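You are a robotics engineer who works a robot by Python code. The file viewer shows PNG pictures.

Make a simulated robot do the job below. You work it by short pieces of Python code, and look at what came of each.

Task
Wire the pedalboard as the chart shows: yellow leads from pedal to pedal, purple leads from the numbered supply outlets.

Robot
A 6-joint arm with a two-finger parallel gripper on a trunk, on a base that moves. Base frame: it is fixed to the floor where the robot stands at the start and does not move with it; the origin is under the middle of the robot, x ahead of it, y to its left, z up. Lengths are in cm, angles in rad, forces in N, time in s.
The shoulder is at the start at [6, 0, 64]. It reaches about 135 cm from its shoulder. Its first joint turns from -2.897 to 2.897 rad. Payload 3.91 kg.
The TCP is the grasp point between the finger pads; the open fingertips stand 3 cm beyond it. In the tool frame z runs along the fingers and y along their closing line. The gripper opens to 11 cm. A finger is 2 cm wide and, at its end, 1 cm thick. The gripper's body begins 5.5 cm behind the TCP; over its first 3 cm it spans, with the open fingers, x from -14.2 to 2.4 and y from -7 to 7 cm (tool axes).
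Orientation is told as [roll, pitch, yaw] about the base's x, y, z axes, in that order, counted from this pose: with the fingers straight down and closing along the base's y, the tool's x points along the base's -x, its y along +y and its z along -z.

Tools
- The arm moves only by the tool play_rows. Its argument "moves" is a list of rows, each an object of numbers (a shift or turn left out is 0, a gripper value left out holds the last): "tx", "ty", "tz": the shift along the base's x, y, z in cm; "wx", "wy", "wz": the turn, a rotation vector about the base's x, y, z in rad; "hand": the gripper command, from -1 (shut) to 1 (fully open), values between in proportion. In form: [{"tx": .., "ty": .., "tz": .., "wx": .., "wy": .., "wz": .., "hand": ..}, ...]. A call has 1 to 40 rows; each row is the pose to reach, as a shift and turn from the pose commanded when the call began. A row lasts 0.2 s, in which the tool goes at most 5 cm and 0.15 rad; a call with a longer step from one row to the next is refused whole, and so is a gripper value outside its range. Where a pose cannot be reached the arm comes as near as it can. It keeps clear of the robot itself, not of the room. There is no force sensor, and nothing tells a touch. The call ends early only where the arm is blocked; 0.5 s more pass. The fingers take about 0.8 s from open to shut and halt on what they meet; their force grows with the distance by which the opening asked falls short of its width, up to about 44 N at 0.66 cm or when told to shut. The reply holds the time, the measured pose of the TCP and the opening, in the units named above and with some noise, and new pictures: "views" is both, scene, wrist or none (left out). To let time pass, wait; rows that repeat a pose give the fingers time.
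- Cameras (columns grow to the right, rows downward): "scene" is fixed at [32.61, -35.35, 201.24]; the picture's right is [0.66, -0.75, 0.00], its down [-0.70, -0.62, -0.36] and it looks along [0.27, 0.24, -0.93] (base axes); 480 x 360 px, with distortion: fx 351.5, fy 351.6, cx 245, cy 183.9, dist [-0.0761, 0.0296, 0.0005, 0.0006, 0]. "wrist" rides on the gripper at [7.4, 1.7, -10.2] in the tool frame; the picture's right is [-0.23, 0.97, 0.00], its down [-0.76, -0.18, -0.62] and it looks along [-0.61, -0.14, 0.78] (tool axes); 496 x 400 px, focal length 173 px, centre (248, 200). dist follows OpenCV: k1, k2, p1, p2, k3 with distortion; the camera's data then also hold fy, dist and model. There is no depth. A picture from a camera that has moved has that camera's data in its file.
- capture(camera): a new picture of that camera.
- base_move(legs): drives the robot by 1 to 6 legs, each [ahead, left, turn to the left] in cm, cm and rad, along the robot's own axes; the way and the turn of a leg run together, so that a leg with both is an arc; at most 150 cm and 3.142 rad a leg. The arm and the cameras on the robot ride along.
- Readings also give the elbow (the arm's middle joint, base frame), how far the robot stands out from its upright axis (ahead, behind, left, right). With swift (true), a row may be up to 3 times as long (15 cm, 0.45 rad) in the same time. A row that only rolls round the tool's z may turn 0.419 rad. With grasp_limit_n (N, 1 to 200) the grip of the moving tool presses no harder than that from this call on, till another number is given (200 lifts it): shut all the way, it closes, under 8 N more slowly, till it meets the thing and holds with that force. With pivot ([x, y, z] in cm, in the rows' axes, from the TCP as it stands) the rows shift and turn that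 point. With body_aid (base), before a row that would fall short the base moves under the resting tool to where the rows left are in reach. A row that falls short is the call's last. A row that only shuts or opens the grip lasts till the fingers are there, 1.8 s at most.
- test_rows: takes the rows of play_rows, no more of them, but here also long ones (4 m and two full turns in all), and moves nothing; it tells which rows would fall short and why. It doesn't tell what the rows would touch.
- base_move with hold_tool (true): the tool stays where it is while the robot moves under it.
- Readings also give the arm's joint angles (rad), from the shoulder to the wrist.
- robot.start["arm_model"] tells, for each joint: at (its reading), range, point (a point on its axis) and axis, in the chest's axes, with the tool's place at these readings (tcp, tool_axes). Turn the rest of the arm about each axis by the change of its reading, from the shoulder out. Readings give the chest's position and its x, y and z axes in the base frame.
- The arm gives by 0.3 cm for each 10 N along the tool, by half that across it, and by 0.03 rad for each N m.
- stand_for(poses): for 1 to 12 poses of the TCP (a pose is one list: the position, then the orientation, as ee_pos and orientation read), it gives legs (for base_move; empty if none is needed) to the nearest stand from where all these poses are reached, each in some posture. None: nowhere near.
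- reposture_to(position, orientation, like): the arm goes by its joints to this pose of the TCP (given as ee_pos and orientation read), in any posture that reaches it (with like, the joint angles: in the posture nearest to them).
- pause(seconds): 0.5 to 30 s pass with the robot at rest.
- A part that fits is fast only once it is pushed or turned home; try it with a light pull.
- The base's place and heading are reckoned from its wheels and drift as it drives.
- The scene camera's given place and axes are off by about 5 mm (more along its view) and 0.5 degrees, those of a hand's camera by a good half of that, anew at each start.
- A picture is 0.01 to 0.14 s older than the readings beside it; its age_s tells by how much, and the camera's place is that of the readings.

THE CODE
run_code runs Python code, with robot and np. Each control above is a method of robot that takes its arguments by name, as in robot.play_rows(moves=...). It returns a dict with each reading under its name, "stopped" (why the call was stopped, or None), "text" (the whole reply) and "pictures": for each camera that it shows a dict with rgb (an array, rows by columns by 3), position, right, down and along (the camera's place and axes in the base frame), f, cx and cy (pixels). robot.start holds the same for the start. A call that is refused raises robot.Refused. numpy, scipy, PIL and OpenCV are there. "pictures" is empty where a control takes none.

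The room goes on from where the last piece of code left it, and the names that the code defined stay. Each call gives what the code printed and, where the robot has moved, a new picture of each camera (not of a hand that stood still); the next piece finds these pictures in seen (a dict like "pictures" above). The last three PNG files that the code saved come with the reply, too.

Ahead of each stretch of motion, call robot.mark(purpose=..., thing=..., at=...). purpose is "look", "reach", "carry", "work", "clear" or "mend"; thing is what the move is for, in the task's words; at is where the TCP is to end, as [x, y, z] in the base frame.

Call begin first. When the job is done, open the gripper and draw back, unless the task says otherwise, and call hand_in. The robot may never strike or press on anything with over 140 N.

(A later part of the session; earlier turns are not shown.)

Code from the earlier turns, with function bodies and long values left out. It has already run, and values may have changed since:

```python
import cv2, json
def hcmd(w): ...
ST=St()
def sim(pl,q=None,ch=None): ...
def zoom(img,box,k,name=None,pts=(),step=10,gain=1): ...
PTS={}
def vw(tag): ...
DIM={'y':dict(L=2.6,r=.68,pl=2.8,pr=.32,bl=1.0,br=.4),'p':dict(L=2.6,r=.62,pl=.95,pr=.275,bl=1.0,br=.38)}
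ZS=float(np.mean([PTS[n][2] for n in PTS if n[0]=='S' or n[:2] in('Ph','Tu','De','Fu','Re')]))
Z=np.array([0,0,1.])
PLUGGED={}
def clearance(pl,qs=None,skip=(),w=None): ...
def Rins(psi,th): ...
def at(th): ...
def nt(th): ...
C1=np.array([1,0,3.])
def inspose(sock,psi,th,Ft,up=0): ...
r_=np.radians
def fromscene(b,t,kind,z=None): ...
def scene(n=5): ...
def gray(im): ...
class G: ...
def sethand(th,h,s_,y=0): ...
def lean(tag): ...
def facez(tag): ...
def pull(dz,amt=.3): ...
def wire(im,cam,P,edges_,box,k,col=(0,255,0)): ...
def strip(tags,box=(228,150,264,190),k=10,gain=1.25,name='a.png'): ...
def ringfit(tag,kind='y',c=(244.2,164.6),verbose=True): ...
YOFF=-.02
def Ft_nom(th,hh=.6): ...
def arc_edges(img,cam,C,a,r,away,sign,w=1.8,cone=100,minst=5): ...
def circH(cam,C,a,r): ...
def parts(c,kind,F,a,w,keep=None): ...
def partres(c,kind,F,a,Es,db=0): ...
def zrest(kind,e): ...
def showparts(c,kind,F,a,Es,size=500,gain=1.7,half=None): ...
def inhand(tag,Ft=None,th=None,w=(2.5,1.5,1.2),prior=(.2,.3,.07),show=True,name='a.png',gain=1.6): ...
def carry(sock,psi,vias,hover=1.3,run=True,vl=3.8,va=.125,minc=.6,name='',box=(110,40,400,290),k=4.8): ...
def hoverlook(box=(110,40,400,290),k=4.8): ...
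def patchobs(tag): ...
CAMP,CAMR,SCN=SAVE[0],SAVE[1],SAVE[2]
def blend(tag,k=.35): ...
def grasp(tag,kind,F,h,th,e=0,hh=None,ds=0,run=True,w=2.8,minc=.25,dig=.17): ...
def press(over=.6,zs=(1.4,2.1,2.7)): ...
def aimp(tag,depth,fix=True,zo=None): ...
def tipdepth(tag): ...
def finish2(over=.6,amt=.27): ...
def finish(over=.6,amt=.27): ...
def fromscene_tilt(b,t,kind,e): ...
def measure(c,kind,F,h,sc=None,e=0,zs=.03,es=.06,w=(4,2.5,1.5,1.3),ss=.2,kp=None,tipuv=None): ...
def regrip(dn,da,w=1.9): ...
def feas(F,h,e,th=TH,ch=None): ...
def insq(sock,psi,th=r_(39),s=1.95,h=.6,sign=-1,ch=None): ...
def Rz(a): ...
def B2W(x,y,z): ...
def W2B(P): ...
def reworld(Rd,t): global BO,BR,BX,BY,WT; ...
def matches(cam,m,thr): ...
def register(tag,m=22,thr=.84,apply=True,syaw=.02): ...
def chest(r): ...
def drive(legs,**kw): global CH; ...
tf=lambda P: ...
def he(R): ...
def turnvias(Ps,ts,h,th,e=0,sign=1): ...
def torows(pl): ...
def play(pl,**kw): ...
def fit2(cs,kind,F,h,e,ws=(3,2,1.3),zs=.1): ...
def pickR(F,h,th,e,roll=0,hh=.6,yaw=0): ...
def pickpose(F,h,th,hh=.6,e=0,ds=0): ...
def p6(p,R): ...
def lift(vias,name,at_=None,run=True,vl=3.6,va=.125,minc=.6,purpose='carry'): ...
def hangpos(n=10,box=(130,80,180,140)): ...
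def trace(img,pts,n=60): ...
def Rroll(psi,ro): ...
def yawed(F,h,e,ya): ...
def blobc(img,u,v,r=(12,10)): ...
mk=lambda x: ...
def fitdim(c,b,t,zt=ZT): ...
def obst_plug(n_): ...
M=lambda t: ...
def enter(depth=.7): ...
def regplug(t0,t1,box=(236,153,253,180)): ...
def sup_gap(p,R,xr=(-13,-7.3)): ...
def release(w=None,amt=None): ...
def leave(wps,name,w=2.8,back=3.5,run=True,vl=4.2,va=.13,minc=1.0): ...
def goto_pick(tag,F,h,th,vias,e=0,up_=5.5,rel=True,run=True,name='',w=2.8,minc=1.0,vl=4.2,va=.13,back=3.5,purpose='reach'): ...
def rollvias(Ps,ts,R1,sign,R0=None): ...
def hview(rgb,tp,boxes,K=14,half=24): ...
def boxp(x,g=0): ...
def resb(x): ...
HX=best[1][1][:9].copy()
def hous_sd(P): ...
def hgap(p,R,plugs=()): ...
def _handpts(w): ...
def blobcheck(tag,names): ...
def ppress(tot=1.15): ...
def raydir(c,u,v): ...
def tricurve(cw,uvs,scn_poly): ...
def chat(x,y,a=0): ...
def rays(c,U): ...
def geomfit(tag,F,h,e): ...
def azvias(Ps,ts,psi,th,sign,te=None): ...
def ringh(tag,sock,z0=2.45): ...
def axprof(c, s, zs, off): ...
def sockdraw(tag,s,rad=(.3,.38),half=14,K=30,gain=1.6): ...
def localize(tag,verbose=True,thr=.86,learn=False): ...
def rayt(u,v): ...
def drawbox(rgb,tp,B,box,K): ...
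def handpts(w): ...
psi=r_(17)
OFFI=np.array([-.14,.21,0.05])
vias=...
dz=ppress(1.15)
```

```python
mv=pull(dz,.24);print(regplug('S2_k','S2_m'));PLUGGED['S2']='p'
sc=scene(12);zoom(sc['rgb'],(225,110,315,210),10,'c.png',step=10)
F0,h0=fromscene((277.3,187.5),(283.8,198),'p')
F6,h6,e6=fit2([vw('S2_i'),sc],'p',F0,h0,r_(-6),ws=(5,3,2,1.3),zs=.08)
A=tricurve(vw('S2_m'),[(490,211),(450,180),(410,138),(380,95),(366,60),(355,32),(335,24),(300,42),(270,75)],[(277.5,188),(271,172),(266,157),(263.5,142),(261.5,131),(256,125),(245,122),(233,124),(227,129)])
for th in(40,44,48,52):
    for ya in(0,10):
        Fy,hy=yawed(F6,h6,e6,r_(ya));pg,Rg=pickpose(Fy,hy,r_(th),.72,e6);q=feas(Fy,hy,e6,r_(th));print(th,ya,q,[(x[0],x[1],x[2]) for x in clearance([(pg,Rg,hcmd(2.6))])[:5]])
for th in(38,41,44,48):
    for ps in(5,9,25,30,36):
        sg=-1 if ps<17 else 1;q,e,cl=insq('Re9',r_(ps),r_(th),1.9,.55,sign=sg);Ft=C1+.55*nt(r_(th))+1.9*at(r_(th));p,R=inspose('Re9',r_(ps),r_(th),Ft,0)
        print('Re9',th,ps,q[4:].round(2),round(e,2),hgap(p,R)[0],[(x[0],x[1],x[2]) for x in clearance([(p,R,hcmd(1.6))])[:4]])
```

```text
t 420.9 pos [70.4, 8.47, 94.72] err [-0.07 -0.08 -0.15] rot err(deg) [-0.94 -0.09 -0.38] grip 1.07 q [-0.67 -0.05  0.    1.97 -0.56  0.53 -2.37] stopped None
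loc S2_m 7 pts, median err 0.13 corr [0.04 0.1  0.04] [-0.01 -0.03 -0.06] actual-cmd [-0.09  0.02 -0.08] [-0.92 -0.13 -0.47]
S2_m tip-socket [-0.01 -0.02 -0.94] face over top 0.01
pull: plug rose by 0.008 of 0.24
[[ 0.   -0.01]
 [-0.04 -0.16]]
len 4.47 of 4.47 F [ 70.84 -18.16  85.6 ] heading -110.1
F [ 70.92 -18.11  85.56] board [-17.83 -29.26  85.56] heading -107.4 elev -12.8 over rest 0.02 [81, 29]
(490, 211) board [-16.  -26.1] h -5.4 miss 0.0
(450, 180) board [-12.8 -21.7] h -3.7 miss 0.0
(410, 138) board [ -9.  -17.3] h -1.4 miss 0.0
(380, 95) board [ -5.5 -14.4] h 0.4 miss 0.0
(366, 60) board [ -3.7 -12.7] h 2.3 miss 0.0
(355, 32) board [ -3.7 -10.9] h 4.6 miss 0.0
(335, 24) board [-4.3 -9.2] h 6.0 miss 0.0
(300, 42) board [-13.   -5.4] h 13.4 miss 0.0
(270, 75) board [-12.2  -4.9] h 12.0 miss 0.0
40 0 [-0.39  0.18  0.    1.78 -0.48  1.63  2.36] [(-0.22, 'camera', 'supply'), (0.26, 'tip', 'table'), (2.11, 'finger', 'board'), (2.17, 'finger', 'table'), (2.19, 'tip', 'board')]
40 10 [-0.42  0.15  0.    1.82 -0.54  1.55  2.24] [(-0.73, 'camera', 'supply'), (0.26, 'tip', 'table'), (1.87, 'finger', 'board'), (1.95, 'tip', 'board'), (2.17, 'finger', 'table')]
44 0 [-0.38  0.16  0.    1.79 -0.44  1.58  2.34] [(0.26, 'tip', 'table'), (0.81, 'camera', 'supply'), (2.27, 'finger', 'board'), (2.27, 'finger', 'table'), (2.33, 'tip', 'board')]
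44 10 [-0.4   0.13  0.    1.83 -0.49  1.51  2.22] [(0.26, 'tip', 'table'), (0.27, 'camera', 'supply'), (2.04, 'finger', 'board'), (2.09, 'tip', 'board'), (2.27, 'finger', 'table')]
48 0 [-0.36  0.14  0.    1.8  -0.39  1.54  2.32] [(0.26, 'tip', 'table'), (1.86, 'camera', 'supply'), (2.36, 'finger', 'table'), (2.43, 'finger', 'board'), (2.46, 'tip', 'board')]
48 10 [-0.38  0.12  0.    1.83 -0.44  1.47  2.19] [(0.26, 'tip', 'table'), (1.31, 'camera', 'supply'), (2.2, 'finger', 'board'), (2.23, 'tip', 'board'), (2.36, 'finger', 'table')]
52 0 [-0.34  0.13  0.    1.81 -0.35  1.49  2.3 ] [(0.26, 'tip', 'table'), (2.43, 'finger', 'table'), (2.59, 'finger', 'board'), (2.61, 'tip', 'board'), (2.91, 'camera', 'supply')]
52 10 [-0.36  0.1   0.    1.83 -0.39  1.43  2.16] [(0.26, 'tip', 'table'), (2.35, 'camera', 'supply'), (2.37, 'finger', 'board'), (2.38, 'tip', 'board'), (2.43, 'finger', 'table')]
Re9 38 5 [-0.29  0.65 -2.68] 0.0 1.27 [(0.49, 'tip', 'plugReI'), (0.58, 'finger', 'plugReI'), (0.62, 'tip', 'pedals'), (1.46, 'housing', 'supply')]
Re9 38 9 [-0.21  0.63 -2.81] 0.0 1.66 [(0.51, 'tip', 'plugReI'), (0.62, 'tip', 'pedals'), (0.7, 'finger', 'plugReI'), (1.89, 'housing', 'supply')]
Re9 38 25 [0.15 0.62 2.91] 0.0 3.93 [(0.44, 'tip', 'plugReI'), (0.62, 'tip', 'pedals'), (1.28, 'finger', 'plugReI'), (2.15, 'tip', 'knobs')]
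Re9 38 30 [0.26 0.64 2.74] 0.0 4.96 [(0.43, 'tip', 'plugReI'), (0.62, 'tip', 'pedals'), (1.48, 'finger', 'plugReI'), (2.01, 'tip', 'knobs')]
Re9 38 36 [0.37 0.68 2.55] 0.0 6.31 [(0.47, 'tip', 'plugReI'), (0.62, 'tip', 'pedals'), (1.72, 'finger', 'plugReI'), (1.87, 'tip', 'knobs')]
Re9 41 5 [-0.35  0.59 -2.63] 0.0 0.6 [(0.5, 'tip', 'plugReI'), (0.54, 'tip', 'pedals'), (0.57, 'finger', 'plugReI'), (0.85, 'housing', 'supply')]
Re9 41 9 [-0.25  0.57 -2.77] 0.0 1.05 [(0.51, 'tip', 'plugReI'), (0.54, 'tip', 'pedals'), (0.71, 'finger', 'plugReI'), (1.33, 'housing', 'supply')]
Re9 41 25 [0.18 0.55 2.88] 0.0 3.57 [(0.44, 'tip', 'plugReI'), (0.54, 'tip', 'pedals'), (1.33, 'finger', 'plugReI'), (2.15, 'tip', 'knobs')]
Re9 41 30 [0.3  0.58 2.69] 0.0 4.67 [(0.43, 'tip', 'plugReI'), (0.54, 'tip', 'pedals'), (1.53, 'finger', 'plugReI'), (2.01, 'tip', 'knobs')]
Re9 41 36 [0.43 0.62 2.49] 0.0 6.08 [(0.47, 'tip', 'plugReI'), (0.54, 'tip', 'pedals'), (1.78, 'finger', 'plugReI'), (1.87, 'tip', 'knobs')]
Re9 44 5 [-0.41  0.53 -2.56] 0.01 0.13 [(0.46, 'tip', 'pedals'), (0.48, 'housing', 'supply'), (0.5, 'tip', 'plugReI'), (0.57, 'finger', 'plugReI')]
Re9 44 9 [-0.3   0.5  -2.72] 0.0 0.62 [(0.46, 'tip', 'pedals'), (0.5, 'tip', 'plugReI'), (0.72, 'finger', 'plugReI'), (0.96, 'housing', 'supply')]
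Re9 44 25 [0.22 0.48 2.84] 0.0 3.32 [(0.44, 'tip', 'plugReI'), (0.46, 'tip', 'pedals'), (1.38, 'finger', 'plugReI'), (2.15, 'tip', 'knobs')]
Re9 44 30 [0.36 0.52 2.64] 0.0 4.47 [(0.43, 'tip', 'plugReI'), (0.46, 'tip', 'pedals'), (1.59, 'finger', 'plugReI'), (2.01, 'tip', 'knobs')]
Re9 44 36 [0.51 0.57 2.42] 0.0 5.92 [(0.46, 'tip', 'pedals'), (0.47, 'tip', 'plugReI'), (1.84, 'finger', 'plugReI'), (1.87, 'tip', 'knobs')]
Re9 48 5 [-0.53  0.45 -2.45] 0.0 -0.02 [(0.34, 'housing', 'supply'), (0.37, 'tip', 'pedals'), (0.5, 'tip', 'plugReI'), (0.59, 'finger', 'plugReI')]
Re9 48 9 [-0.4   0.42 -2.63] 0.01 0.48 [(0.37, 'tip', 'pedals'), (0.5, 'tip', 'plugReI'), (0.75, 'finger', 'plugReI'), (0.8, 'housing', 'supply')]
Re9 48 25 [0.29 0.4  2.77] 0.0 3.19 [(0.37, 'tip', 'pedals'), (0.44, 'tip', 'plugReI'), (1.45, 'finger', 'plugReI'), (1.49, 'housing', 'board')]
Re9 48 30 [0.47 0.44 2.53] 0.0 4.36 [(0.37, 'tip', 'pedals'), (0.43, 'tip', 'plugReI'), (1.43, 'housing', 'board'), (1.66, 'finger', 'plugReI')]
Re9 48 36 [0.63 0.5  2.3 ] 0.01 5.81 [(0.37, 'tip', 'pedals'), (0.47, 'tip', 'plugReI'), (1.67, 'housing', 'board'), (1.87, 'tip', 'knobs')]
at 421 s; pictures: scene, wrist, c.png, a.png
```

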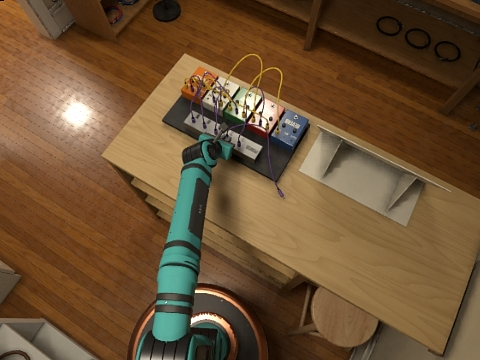

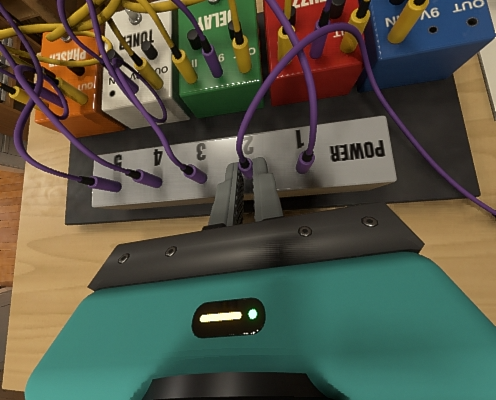

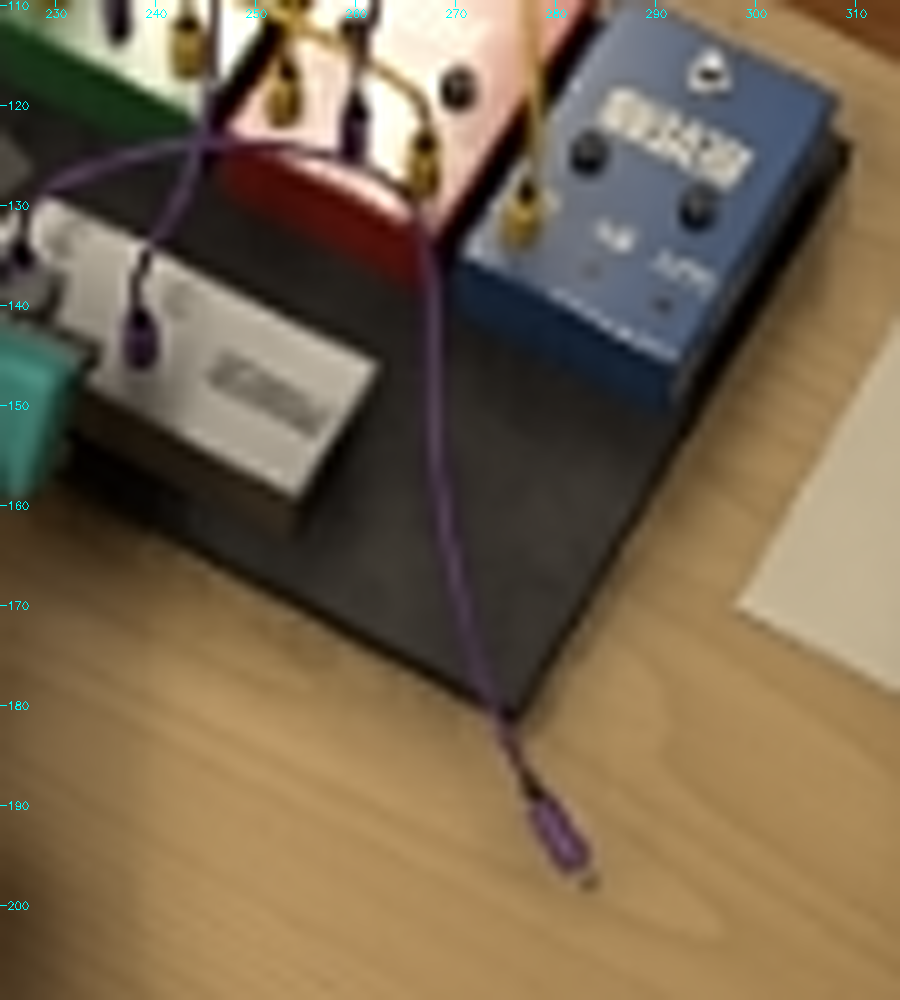

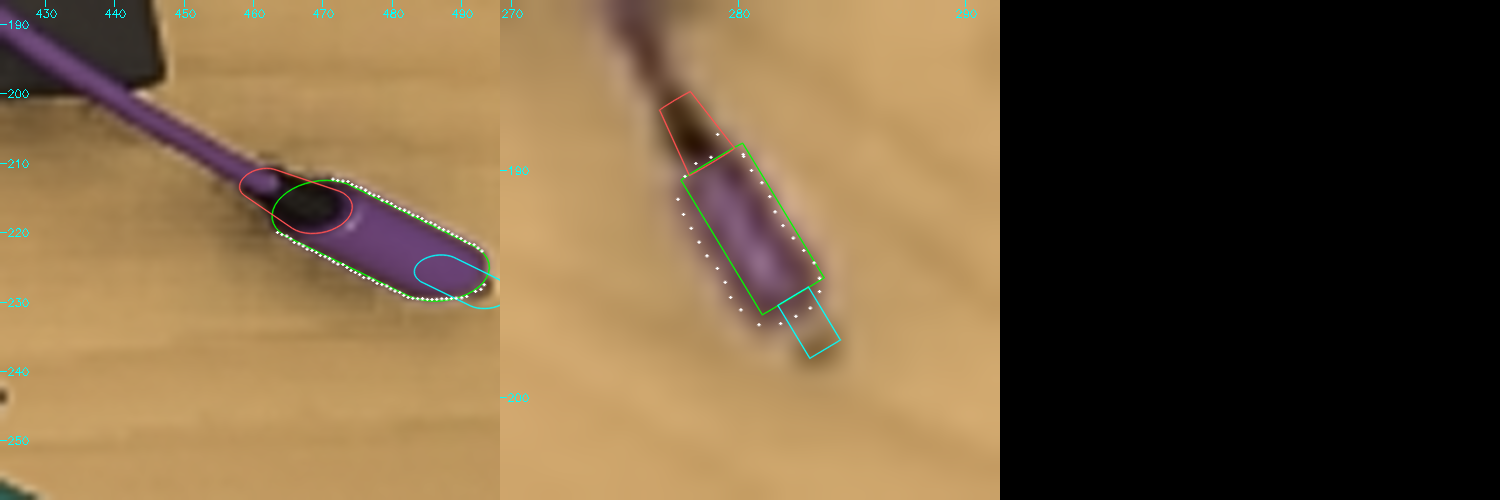

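```python
A=tricurve(vw('S2_m'),[(490,211),(450,180),(410,138),(380,95),(366,60),(355,32),(335,24)],[(277.3,187.5),(272,174),(269,162),(268,150),(267.7,138),(266,130),(260,125.5),(245,123.5)])
th6=r_(49);h6=r_(-108);e6=r_(-12.5);G.rw=1.9;G.amt=.2
pg,Rg=pickpose(F6,h6,th6,.72,e6);cam=pg+Rg@(CAMP-CAMR[:,2]*1.2);print('camera',W2B(cam)-[0,0,ZS],'to cable',np.linalg.norm(A-cam,axis=1).round(1))
a0,e0=he(ST.R);a1=np.degrees(h6)+180-360;e1=-(90-np.degrees(th6-e6));print(a0,e0,a1,e1)
vias=[(P,Rins(r_(a0+(a1-a0)*t),r_(e0+(e1-e0)*u))) for P,t,u in(((62,5,102.5),.01,.1),((58,-2,104),.2,.5),((59,-11,103.5),.5,.7),((65,-17,101.5),.82,.85))]
goto_pick('p5b_h',F6,h6,th6,vias,e=e6,w=2.6,run=False,name='other plug of the purple lead, for REVERB 9V',back=3.5,va=.146,up_=6)
qs,_=sim(G.pl);print(qs[::4].round(2))
H=np.array([W2B(p+R@HX[:3])-[0,0,ZS] for p,R,h_ in G.pl]);print(H[::3].round())
```

```text
(490, 211) board [-16.  -26.1] h -5.4 miss 0.0
(450, 180) board [-12.7 -22. ] h -4.0 miss 0.0
(410, 138) board [ -8.5 -18.3] h -2.7 miss 0.0
(380, 95) board [ -4.3 -15.6] h -1.6 miss 0.0
(366, 60) board [ -2.1 -13.8] h 0.4 miss 0.0
(355, 32) board [ -2.2 -11.6] h 3.3 miss 0.0
(335, 24) board [-4.9 -8.9] h 6.5 miss 0.0
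camera [ -9.19 -17.25   3.1 ] to cable [14.   9.3  5.9  7.   8.4  8.9  9.9]
16.016793422453308 46.01710567137864 -288.0 -28.499999999999993
44 rows; ik 0.0 [0.] q [-0.36  0.13  0.    1.71 -0.38  1.63  2.29] [-0.36  0.14  0.    1.8  -0.38  1.53  2.33] max [0.53 1.63 2.46] min q6 0.51 dq 0.16 
 [(5.64, 'tip', 'board', 39), (6.21, 'tip', 'table', 39), (7.21, 'finger', 'board', 39), (7.46, 'camera', 'supply', 39)] 
 at grasp [(0.37, 'tip', 'table', 0), (2.2, 'camera', 'supply', 0), (2.48, 'finger', 'table', 0), (2.55, 'finger', 'board', 0), (2.57, 'tip', 'board', 0)]
NOT RUN every row is in reach
[[-0.66 -0.05  0.    1.97 -0.53  0.51 -2.4 ]
 [-0.71 -0.17  0.    1.94 -0.43  0.76 -2.46]
 [-0.7  -0.16  0.    1.83 -0.31  1.22 -2.17]
 [-0.62 -0.13  0.    1.77 -0.16  1.47 -1.77]
 [-0.52 -0.14  0.    1.77 -0.05  1.51 -1.33]
 [-0.43 -0.17  0.    1.8   0.02  1.48 -0.85]
 [-0.36 -0.21  0.    1.85  0.04  1.4  -0.36]
 [-0.33 -0.23  0.    1.87 -0.04  1.31  0.19]
 [-0.34 -0.21  0.    1.87 -0.18  1.3   0.79]
 [-0.35 -0.13  0.    1.83 -0.3   1.38  1.38]
 [-0.37  0.02  0.    1.76 -0.38  1.52  1.96]]
[[-28.  -2.   1.]
 [-32.  -3.   6.]
 [-38.  -3.  13.]
 [-37.   0.  17.]
 [-34.   1.  19.]
 [-29.  -1.  20.]
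 [-24.  -5.  21.]
 [-20. -10.  22.]
 [-18. -17.  22.]
 [-17. -24.  22.]
 [-18. -29.  22.]
 [-20. -34.  22.]
 [-22. -36.  22.]
 [-22. -35.  19.]
 [-21. -32.  17.]]
at 421 s; pictures: scene, wrist
```

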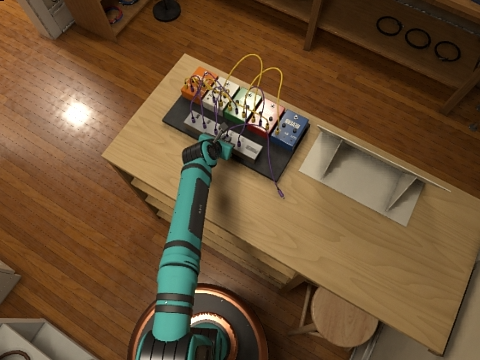

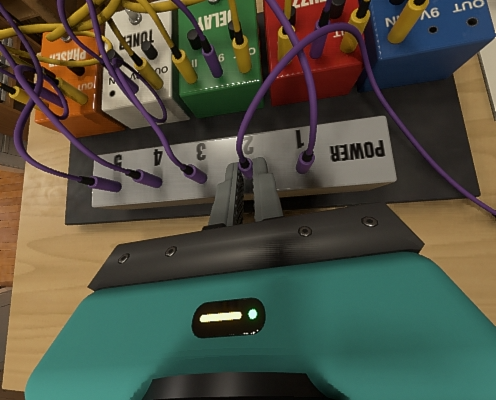

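```python
th6=r_(47.5);Rg=pickpose(F6,h6,th6,.6,e6)[1]
vias=rollvias([(62.5,5,102),(59.5,-3,104),(61,-11,103.5),(67,-16,100.5)],[.05,.3,.58,.86],Rg,+1)
goto_pick('p5b_h',F6,h6,th6,vias,e=e6,w=2.6,run=False,name='other plug of the purple lead, for REVERB 9V',back=3.5,va=.147,up_=6)
qs,_=sim(G.pl);print(qs[::4].round(2))
H=np.array([np.r_[W2B(p+R@HX[:3])-[0,0,ZS],W2B(p+R@CAMP)-[0,0,ZS]] for p,R,h_ in G.pl]);print(H[::3].round())
```

```text
roll 293.0 swing 67.0
40 rows; ik 0.02 [0.] q [-0.37  0.14  0.    1.7  -0.4   1.65  2.3 ] [-0.36  0.15  0.    1.79 -0.4   1.55  2.33] max [0.53 1.65 2.41] min q6 0.51 dq 0.15 
 [(5.64, 'tip', 'board', 35), (6.21, 'tip', 'table', 35), (7.09, 'camera', 'supply', 35), (7.17, 'finger', 'board', 35)] 
 at grasp [(0.37, 'tip', 'table', 0), (1.81, 'camera', 'supply', 0), (2.45, 'finger', 'table', 0), (2.49, 'finger', 'board', 0), (2.52, 'tip', 'board', 0)]
[[-0.66 -0.05  0.    1.97 -0.53  0.51 -2.4 ]
 [-0.71 -0.19  0.    1.97 -0.46  0.69 -2.28]
 [-0.69 -0.23  0.    1.95 -0.41  0.89 -1.77]
 [-0.65 -0.24  0.    1.92 -0.35  1.03 -1.27]
 [-0.59 -0.24  0.    1.9  -0.32  1.16 -0.77]
 [-0.54 -0.21  0.    1.86 -0.31  1.29 -0.26]
 [-0.48 -0.18  0.    1.84 -0.32  1.38  0.27]
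 [-0.44 -0.13  0.    1.82 -0.37  1.46  0.82]
 [-0.39 -0.05  0.    1.77 -0.38  1.56  1.36]
 [-0.37  0.06  0.    1.72 -0.38  1.62  1.93]]
[[-28.  -2.   1. -15.  -5.  16.]
 [-32.  -3.   6. -20.  -6.  20.]
 [-36.  -0.  11. -25. -11.  23.]
 [-35.   2.  15. -28. -15.  23.]
 [-31.   1.  18. -31. -17.  22.]
 [-26.  -2.  21. -34. -19.  21.]
 [-21.  -6.  22. -35. -19.  21.]
 [-18. -12.  22. -36. -19.  21.]
 [-16. -19.  23. -35. -17.  20.]
 [-16. -26.  23. -32. -16.  19.]
 [-18. -31.  23. -28. -15.  18.]
 [-19. -34.  22. -22. -16.  16.]
 [-21. -33.  19. -15. -16.  12.]
 [-21. -31.  16.  -9. -17.   8.]]
at 421 s; pictures: scene, wrist
```

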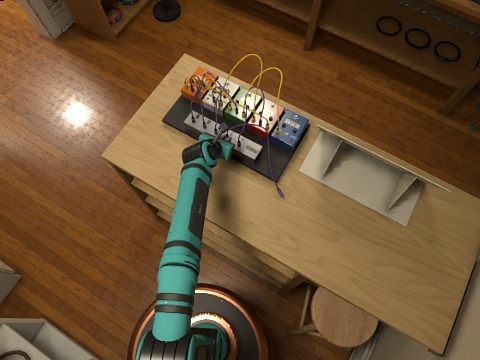

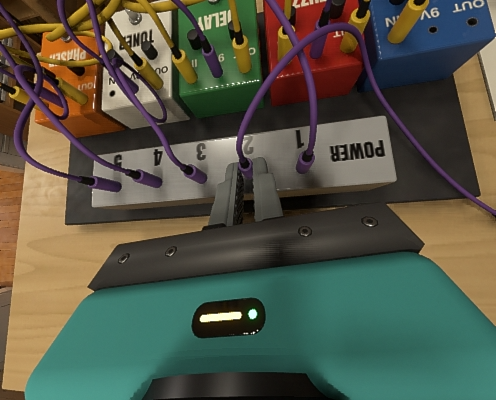

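```python
c=goto_pick('p5b_h',F6,h6,th6,vias,e=e6,w=2.6,name='other plug of the purple lead, for REVERB 9V',back=3.5,va=.147,up_=6)
if c:
    sc=scene(8);zoom(sc['rgb'],(170,50,370,230),6,'c.png');zoom(c['rgb'],(0,0,496,300),2.6,'b.png',step=20)
    F1,h1,e1=measure(c,'p',F6,h6,sc=sc,e=e6,ss=.3,es=.06,w=(5,3,2,1.5,1.3))
```

```text
40 rows; ik 0.02 [0.] q [-0.37  0.14  0.    1.7  -0.4   1.65  2.3 ] [-0.36  0.15  0.    1.79 -0.4   1.55  2.33] max [0.53 1.65 2.41] min q6 0.51 dq 0.15 
 [(5.64, 'tip', 'board', 35), (6.21, 'tip', 'table', 35), (7.09, 'camera', 'supply', 35), (7.17, 'finger', 'board', 35)] 
 at grasp [(0.37, 'tip', 'table', 0), (1.81, 'camera', 'supply', 0), (2.45, 'finger', 'table', 0), (2.49, 'finger', 'board', 0), (2.52, 'tip', 'board', 0)]
t 429.7 pos [72.0, -15.03, 94.53] err [-0.04  0.11  0.22] rot err(deg) [-0.2  -0.35  0.51] grip 2.57 q [-0.38  0.13  0.    1.71 -0.4   1.64  2.29] stopped None
fit F [ 70.68 -18.35  85.55] heading -107.3 elev -9.5 over rest 0.01 along shift 0.3 [75, 15, 9] []
at 430 s; pictures: scene, wrist, c.png, b.png, a.png
```

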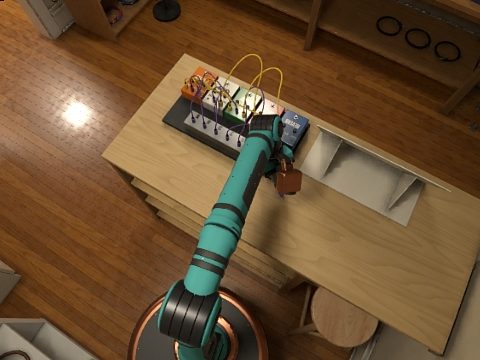

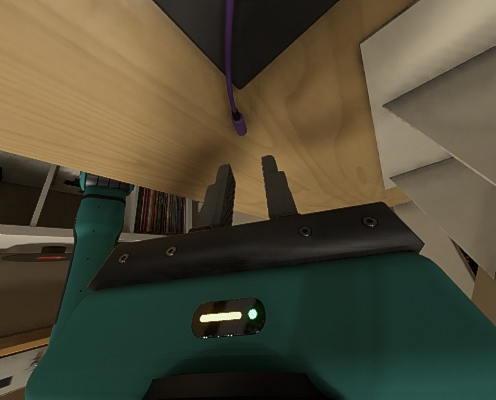

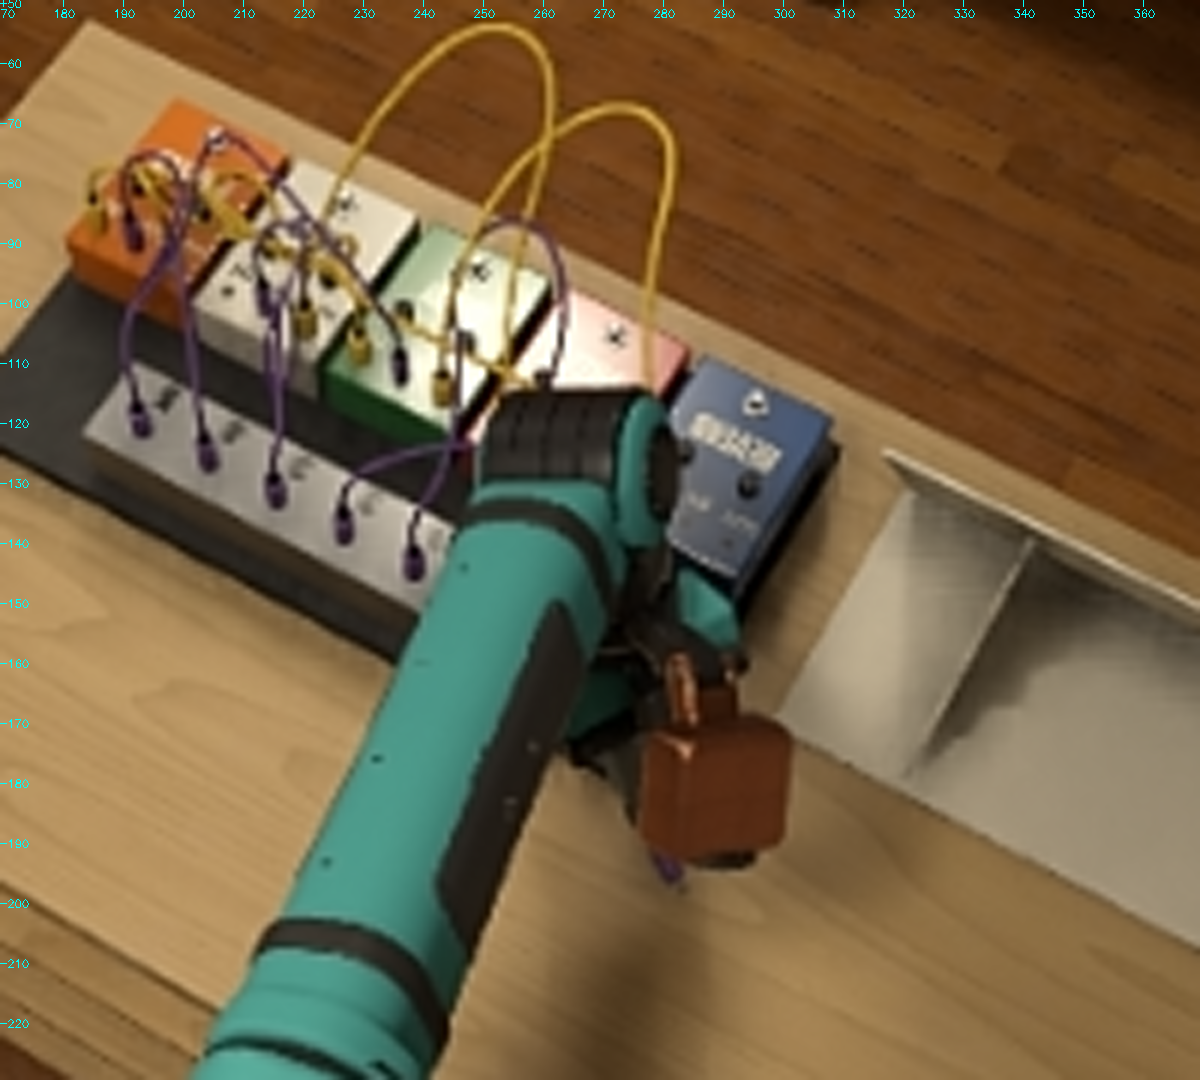

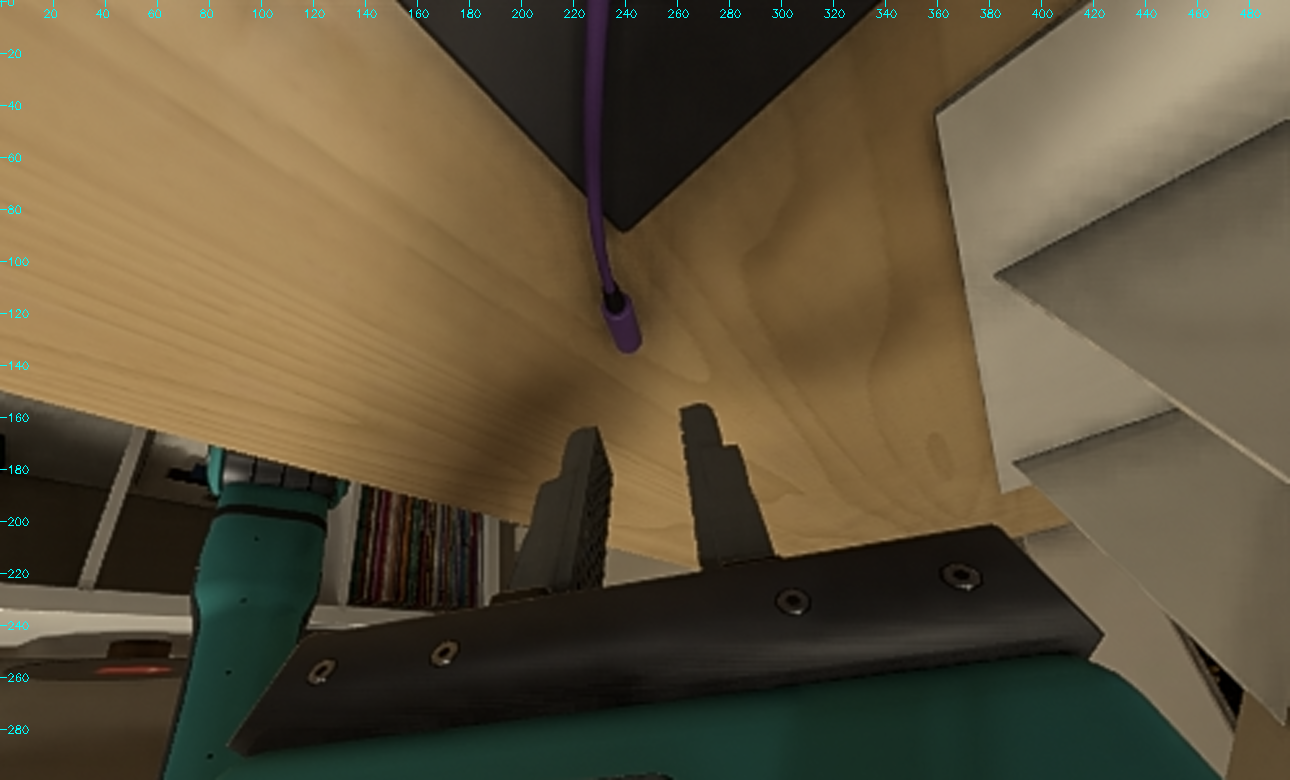

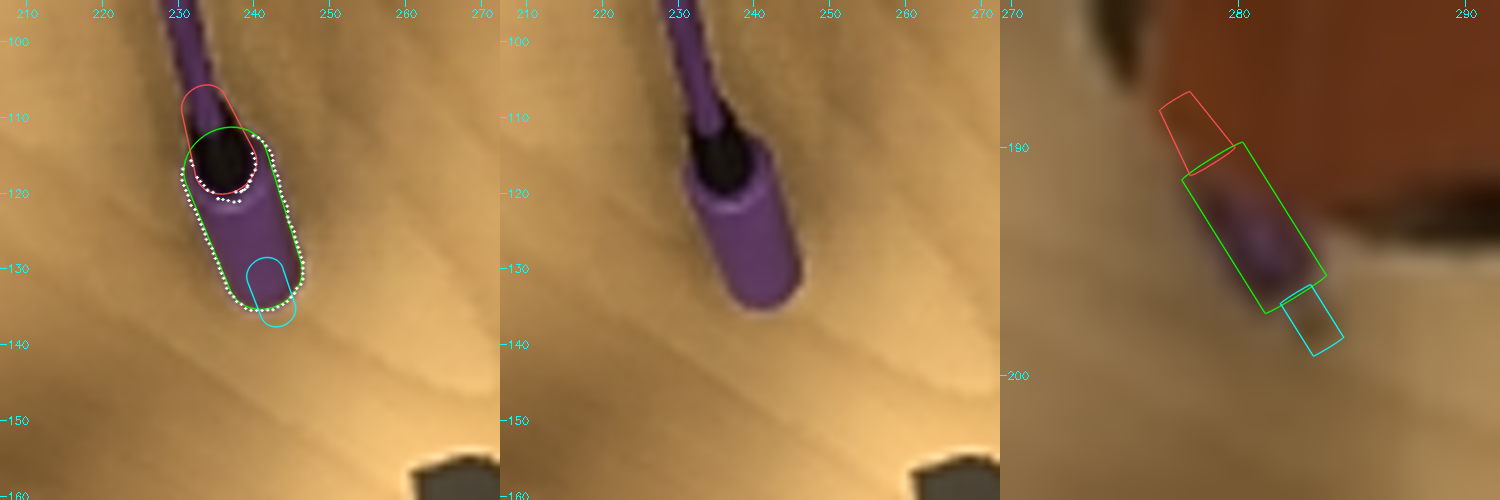

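```python
print(ST.p,he(ST.R))
for ya in (0,-5,-10):
  for th in (46,48):
    Fy,hy=yawed(F1,h1,r_(-11),r_(ya))
    print('ya',ya,'th',th)
    grasp('p5b_h','p',Fy,hy,r_(th),r_(-11),w=2.6,hh=.72,ds=.12,minc=.5,run=False)
c=vw('p5b_h')
from PIL import Image
Image.fromarray(cv2.resize(c['rgb'],None,fx=2.4,fy=2.4,interpolation=cv2.INTER_CUBIC)).save('h.png')
```

```text
[ 72.04 -15.14  94.31] (np.float64(72.0), np.float64(-29.999999999999993))
ya 0 th 46
h 0.72 offset [-0.03  0.07  0.22] [(0.22, 'tip', 'table', 3), (0.88, 'camera', 'supply', 3), (2.23, 'finger', 'table', 3), (2.39, 'finger', 'board', 4), (2.44, 'tip', 'board', 4)]
ya 0 th 48
h 0.72 offset [-0.03  0.07  0.22] [(0.22, 'tip', 'table', 3), (1.4, 'camera', 'supply', 3), (2.27, 'finger', 'table', 3), (2.47, 'finger', 'board', 4), (2.51, 'tip', 'board', 4)]
ya -5 th 46
h 0.72 offset [-0.03  0.07  0.22] [(0.22, 'tip', 'table', 3), (1.41, 'camera', 'supply', 3), (2.23, 'finger', 'table', 3), (2.42, 'finger', 'board', 4), (2.5, 'tip', 'board', 4)]
ya -5 th 48
h 0.72 offset [-0.03  0.07  0.22] [(0.22, 'tip', 'table', 3), (1.9, 'camera', 'supply', 3), (2.27, 'finger', 'table', 3), (2.51, 'finger', 'board', 4), (2.57, 'tip', 'board', 4)]
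ya -10 th 46
h 0.72 offset [-0.03  0.07  0.22] [(0.22, 'tip', 'table', 3), (2.09, 'camera', 'supply', 3), (2.23, 'finger', 'table', 3), (2.48, 'finger', 'board', 4), (2.55, 'tip', 'board', 4)]
ya -10 th 48
h 0.72 offset [-0.03  0.07  0.22] [(0.22, 'tip', 'table', 3), (2.27, 'finger', 'table', 3), (2.53, 'camera', 'supply', 3), (2.56, 'finger', 'board', 4), (2.62, 'tip', 'board', 4)]
Traceback (most recent call last):
  File "code238", line 9, in <module>
    Image.fromarray(cv2.resize(c['rgb'],None,fx=2.4,fy=2.4,interpolation=cv2.INTER_CUBIC)).save('h.png')
    ~~~~~~~~~~~~~~~^^^^^^^^^^^^^^^^^^^^^^^^^^^^^^^^^^^^^^^^^^^^^^^^^^^^^^^^^^^^^^^^^^^^^^^
TypeError: Cannot handle this data type: (1, 1, 3), <f4
at 430 s; pictures: scene, wrist
```

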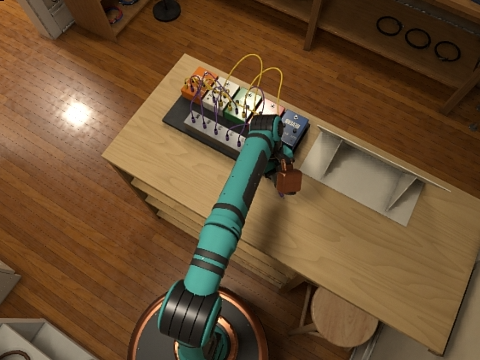

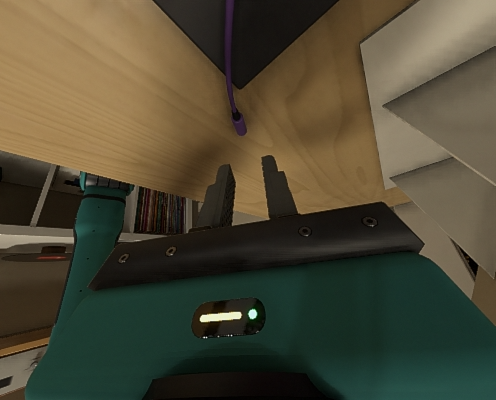

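```python
Fy,hy=yawed(F1,h1,r_(-11),r_(-2))
c=grasp('p5b_h','p',Fy,hy,r_(48),r_(-11),w=2.6,hh=.72,ds=.12,minc=.5)
print(ST.last.get('opening'),ST.last.get('stopped'))
r=geomfit('p5b_hc',Fy,hy,r_(-11))
```

```text
h 0.72 offset [-0.03  0.07  0.22] [(0.22, 'tip', 'table', 3), (1.59, 'camera', 'supply', 3), (2.27, 'finger', 'table', 3), (2.48, 'finger', 'board', 4), (2.54, 'tip', 'board', 4)]
t 431.3 pos [71.68, -15.58, 88.12] err [0.12 0.24 0.04] rot err(deg) [-0.02 -0.41  0.39] grip 1.07 q [-0.37  0.15  0.    1.8  -0.41  1.55  2.36] stopped None
actual-cmd [0.07 0.18 0.12]
p5b_hc in hand: theta 47.5 h 0.836 s 1.858 tip [-1.63 -0.02  4.28] [29, 18, 14]
None None
geom: th 48.1 h 0.85 s 2.06 y -0.1
p5b_hc in hand: theta 47.1 h 0.841 s 1.944 tip [-1.69 -0.02  4.35] [30, 19, 11]
at 431 s; pictures: scene, wrist, a.png
```

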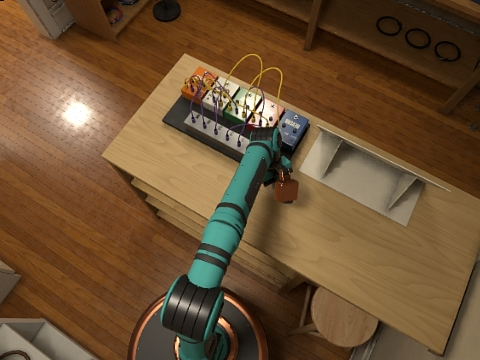

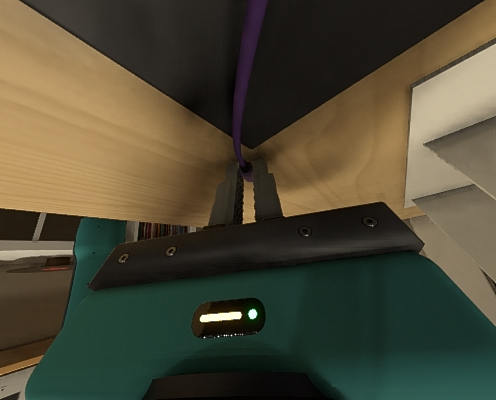

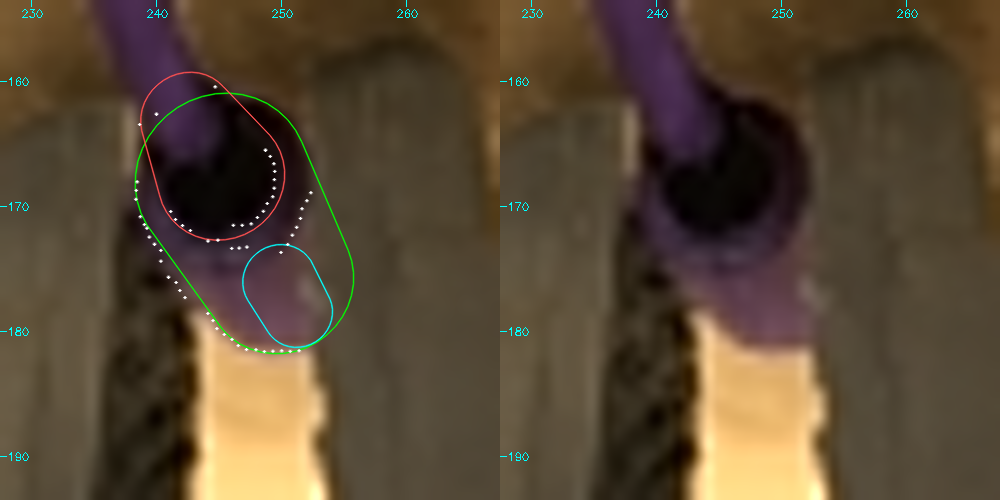

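```python
print(YOFF,OFFI,C1,DIM['p'])
sethand(47.5,.83,2.02,YOFF)
F0=ST.p+ST.R@G.Ft;print('F0',F0,W2B(F0) if 1 else '', 'S2',W2B(PTS['S2']))
Ps=[F0+Z*4,B2W(-16,-28.5,ZS+5),B2W(-11,-26,ZS+10),B2W(-5.5,-22,ZS+8.5)-OFFI,B2W(-2.0,-20.3,ZS+3.6)-OFFI]
for psi in (30,33,36):
  vias=azvias(Ps,[0,.15,.45,.8,1],r_(psi),G.th,-1,te=[.02,.3,.6,.88,1])
  print(psi);carry('Re9',r_(psi),vias,hover=1.1,run=False,minc=.3)
```

```text
-0.02 [-0.14  0.21  0.05] [1. 0. 3.] {'L': 2.42, 'r': 0.555, 'pl': 0.95, 'pr': 0.275, 'bl': 1.1, 'br': 0.37}
F0 [ 70.6  -18.49  85.4 ] [-18.21 -29.57  85.4 ] S2 [-11.05  -2.68  91.34]
30
16 rows; ik 0.0 [0.] q [-0.26  0.04  0.    1.84  0.43  0.48  2.58] [-0.26  0.05  0.    1.87  0.45  0.45  2.55] max [0.43 1.62 2.58] dq 0.18 
 [(1.02, 'tip', 'plugReI', 14), (2.5, 'tip', 'pedals', 14), (2.79, 'finger', 'plugReI', 14), (2.93, 'tip', 'knobs', 14)] plug (1.0, 'pedals') 
 seated [(0.13, 'tip', 'plugReI', 0), (0.5, 'tip', 'pedals', 0), (1.4, 'finger', 'plugReI', 0), (1.68, 'housing', 'board', 0), (1.71, 'tip', 'knobs', 0)]
33
16 rows; ik 0.0 [0.] q [-0.24  0.05  0.    1.84  0.51  0.51  2.46] [-0.25  0.06  0.    1.87  0.54  0.48  2.43] max [0.51 1.62 2.48] dq 0.18 
 [(1.05, 'tip', 'plugReI', 14), (2.5, 'tip', 'pedals', 14), (2.87, 'finger', 'plugReI', 14), (2.87, 'tip', 'knobs', 14)] plug (1.0, 'pedals') 
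 seated [(0.12, 'tip', 'plugReI', 0), (0.5, 'tip', 'pedals', 0), (1.53, 'finger', 'plugReI', 0), (1.63, 'tip', 'knobs', 0), (1.73, 'housing', 'board', 0)]
36
16 rows; ik 0.0 [0.] q [-0.23  0.05  0.    1.83  0.58  0.54  2.36] [-0.23  0.06  0.    1.86  0.61  0.51  2.32] max [0.58 1.62 2.4 ] dq 0.17 
 [(1.1, 'tip', 'plugReI', 14), (2.5, 'tip', 'pedals', 14), (2.81, 'tip', 'knobs', 14), (2.95, 'finger', 'plugReI', 14)] plug (1.0, 'pedals') 
 seated [(0.12, 'tip', 'plugReI', 0), (0.5, 'tip', 'pedals', 0), (1.55, 'tip', 'knobs', 0), (1.66, 'finger', 'plugReI', 0), (1.91, 'housing', 'board', 0)]
at 431 s; pictures: scene, wrist
```

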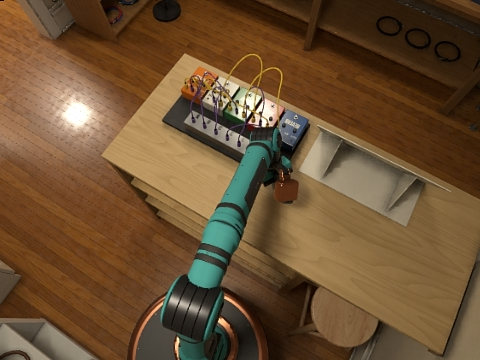

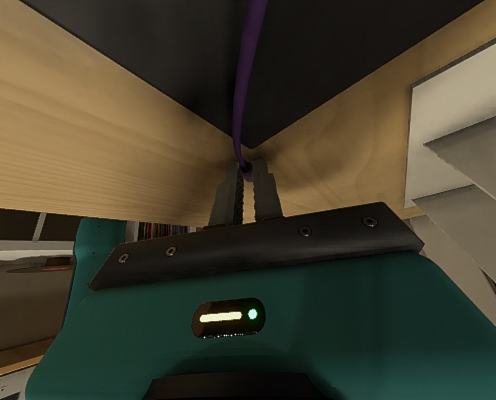

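```python
psi=33
vias=azvias(Ps,[0,.15,.45,.8,1],r_(psi),G.th,-1,te=[.02,.3,.6,.88,1])
carry('Re9',r_(psi),vias,hover=1.1,minc=.3,name='purple lead from outlet 2 to the REVERB 9V socket')
```

```text
16 rows; ik 0.0 [0.] q [-0.24  0.05  0.    1.84  0.51  0.51  2.46] [-0.25  0.06  0.    1.87  0.54  0.48  2.43] max [0.51 1.62 2.48] dq 0.18 
 [(1.05, 'tip', 'plugReI', 14), (2.5, 'tip', 'pedals', 14), (2.87, 'finger', 'plugReI', 14), (2.87, 'tip', 'knobs', 14)] plug (1.0, 'pedals') 
 seated [(0.12, 'tip', 'plugReI', 0), (0.5, 'tip', 'pedals', 0), (1.53, 'finger', 'plugReI', 0), (1.63, 'tip', 'knobs', 0), (1.73, 'housing', 'board', 0)]
t 435.1 pos [84.98, -6.44, 96.78] err [-0.09  0.17  0.2 ] rot err(deg) [-0.39 -0.53 -0.53] grip 1.07 q [-0.25  0.04  0.    1.84  0.47  0.5   2.5 ] stopped None
loc Re9_i 7 pts, median err 0.09 corr [-0.03 -0.01 -0.03] [-0.09  0.08  0.01] actual-cmd [-0.14  0.18  0.18] [-0.53 -0.41 -0.56]
Re9_i in hand: theta 47.6 h 0.856 s 1.899 tip [-1.68 -0.02  4.29] [32, 22, 17]
at 435 s; pictures: scene, wrist, a.png, b.png, c.png
```

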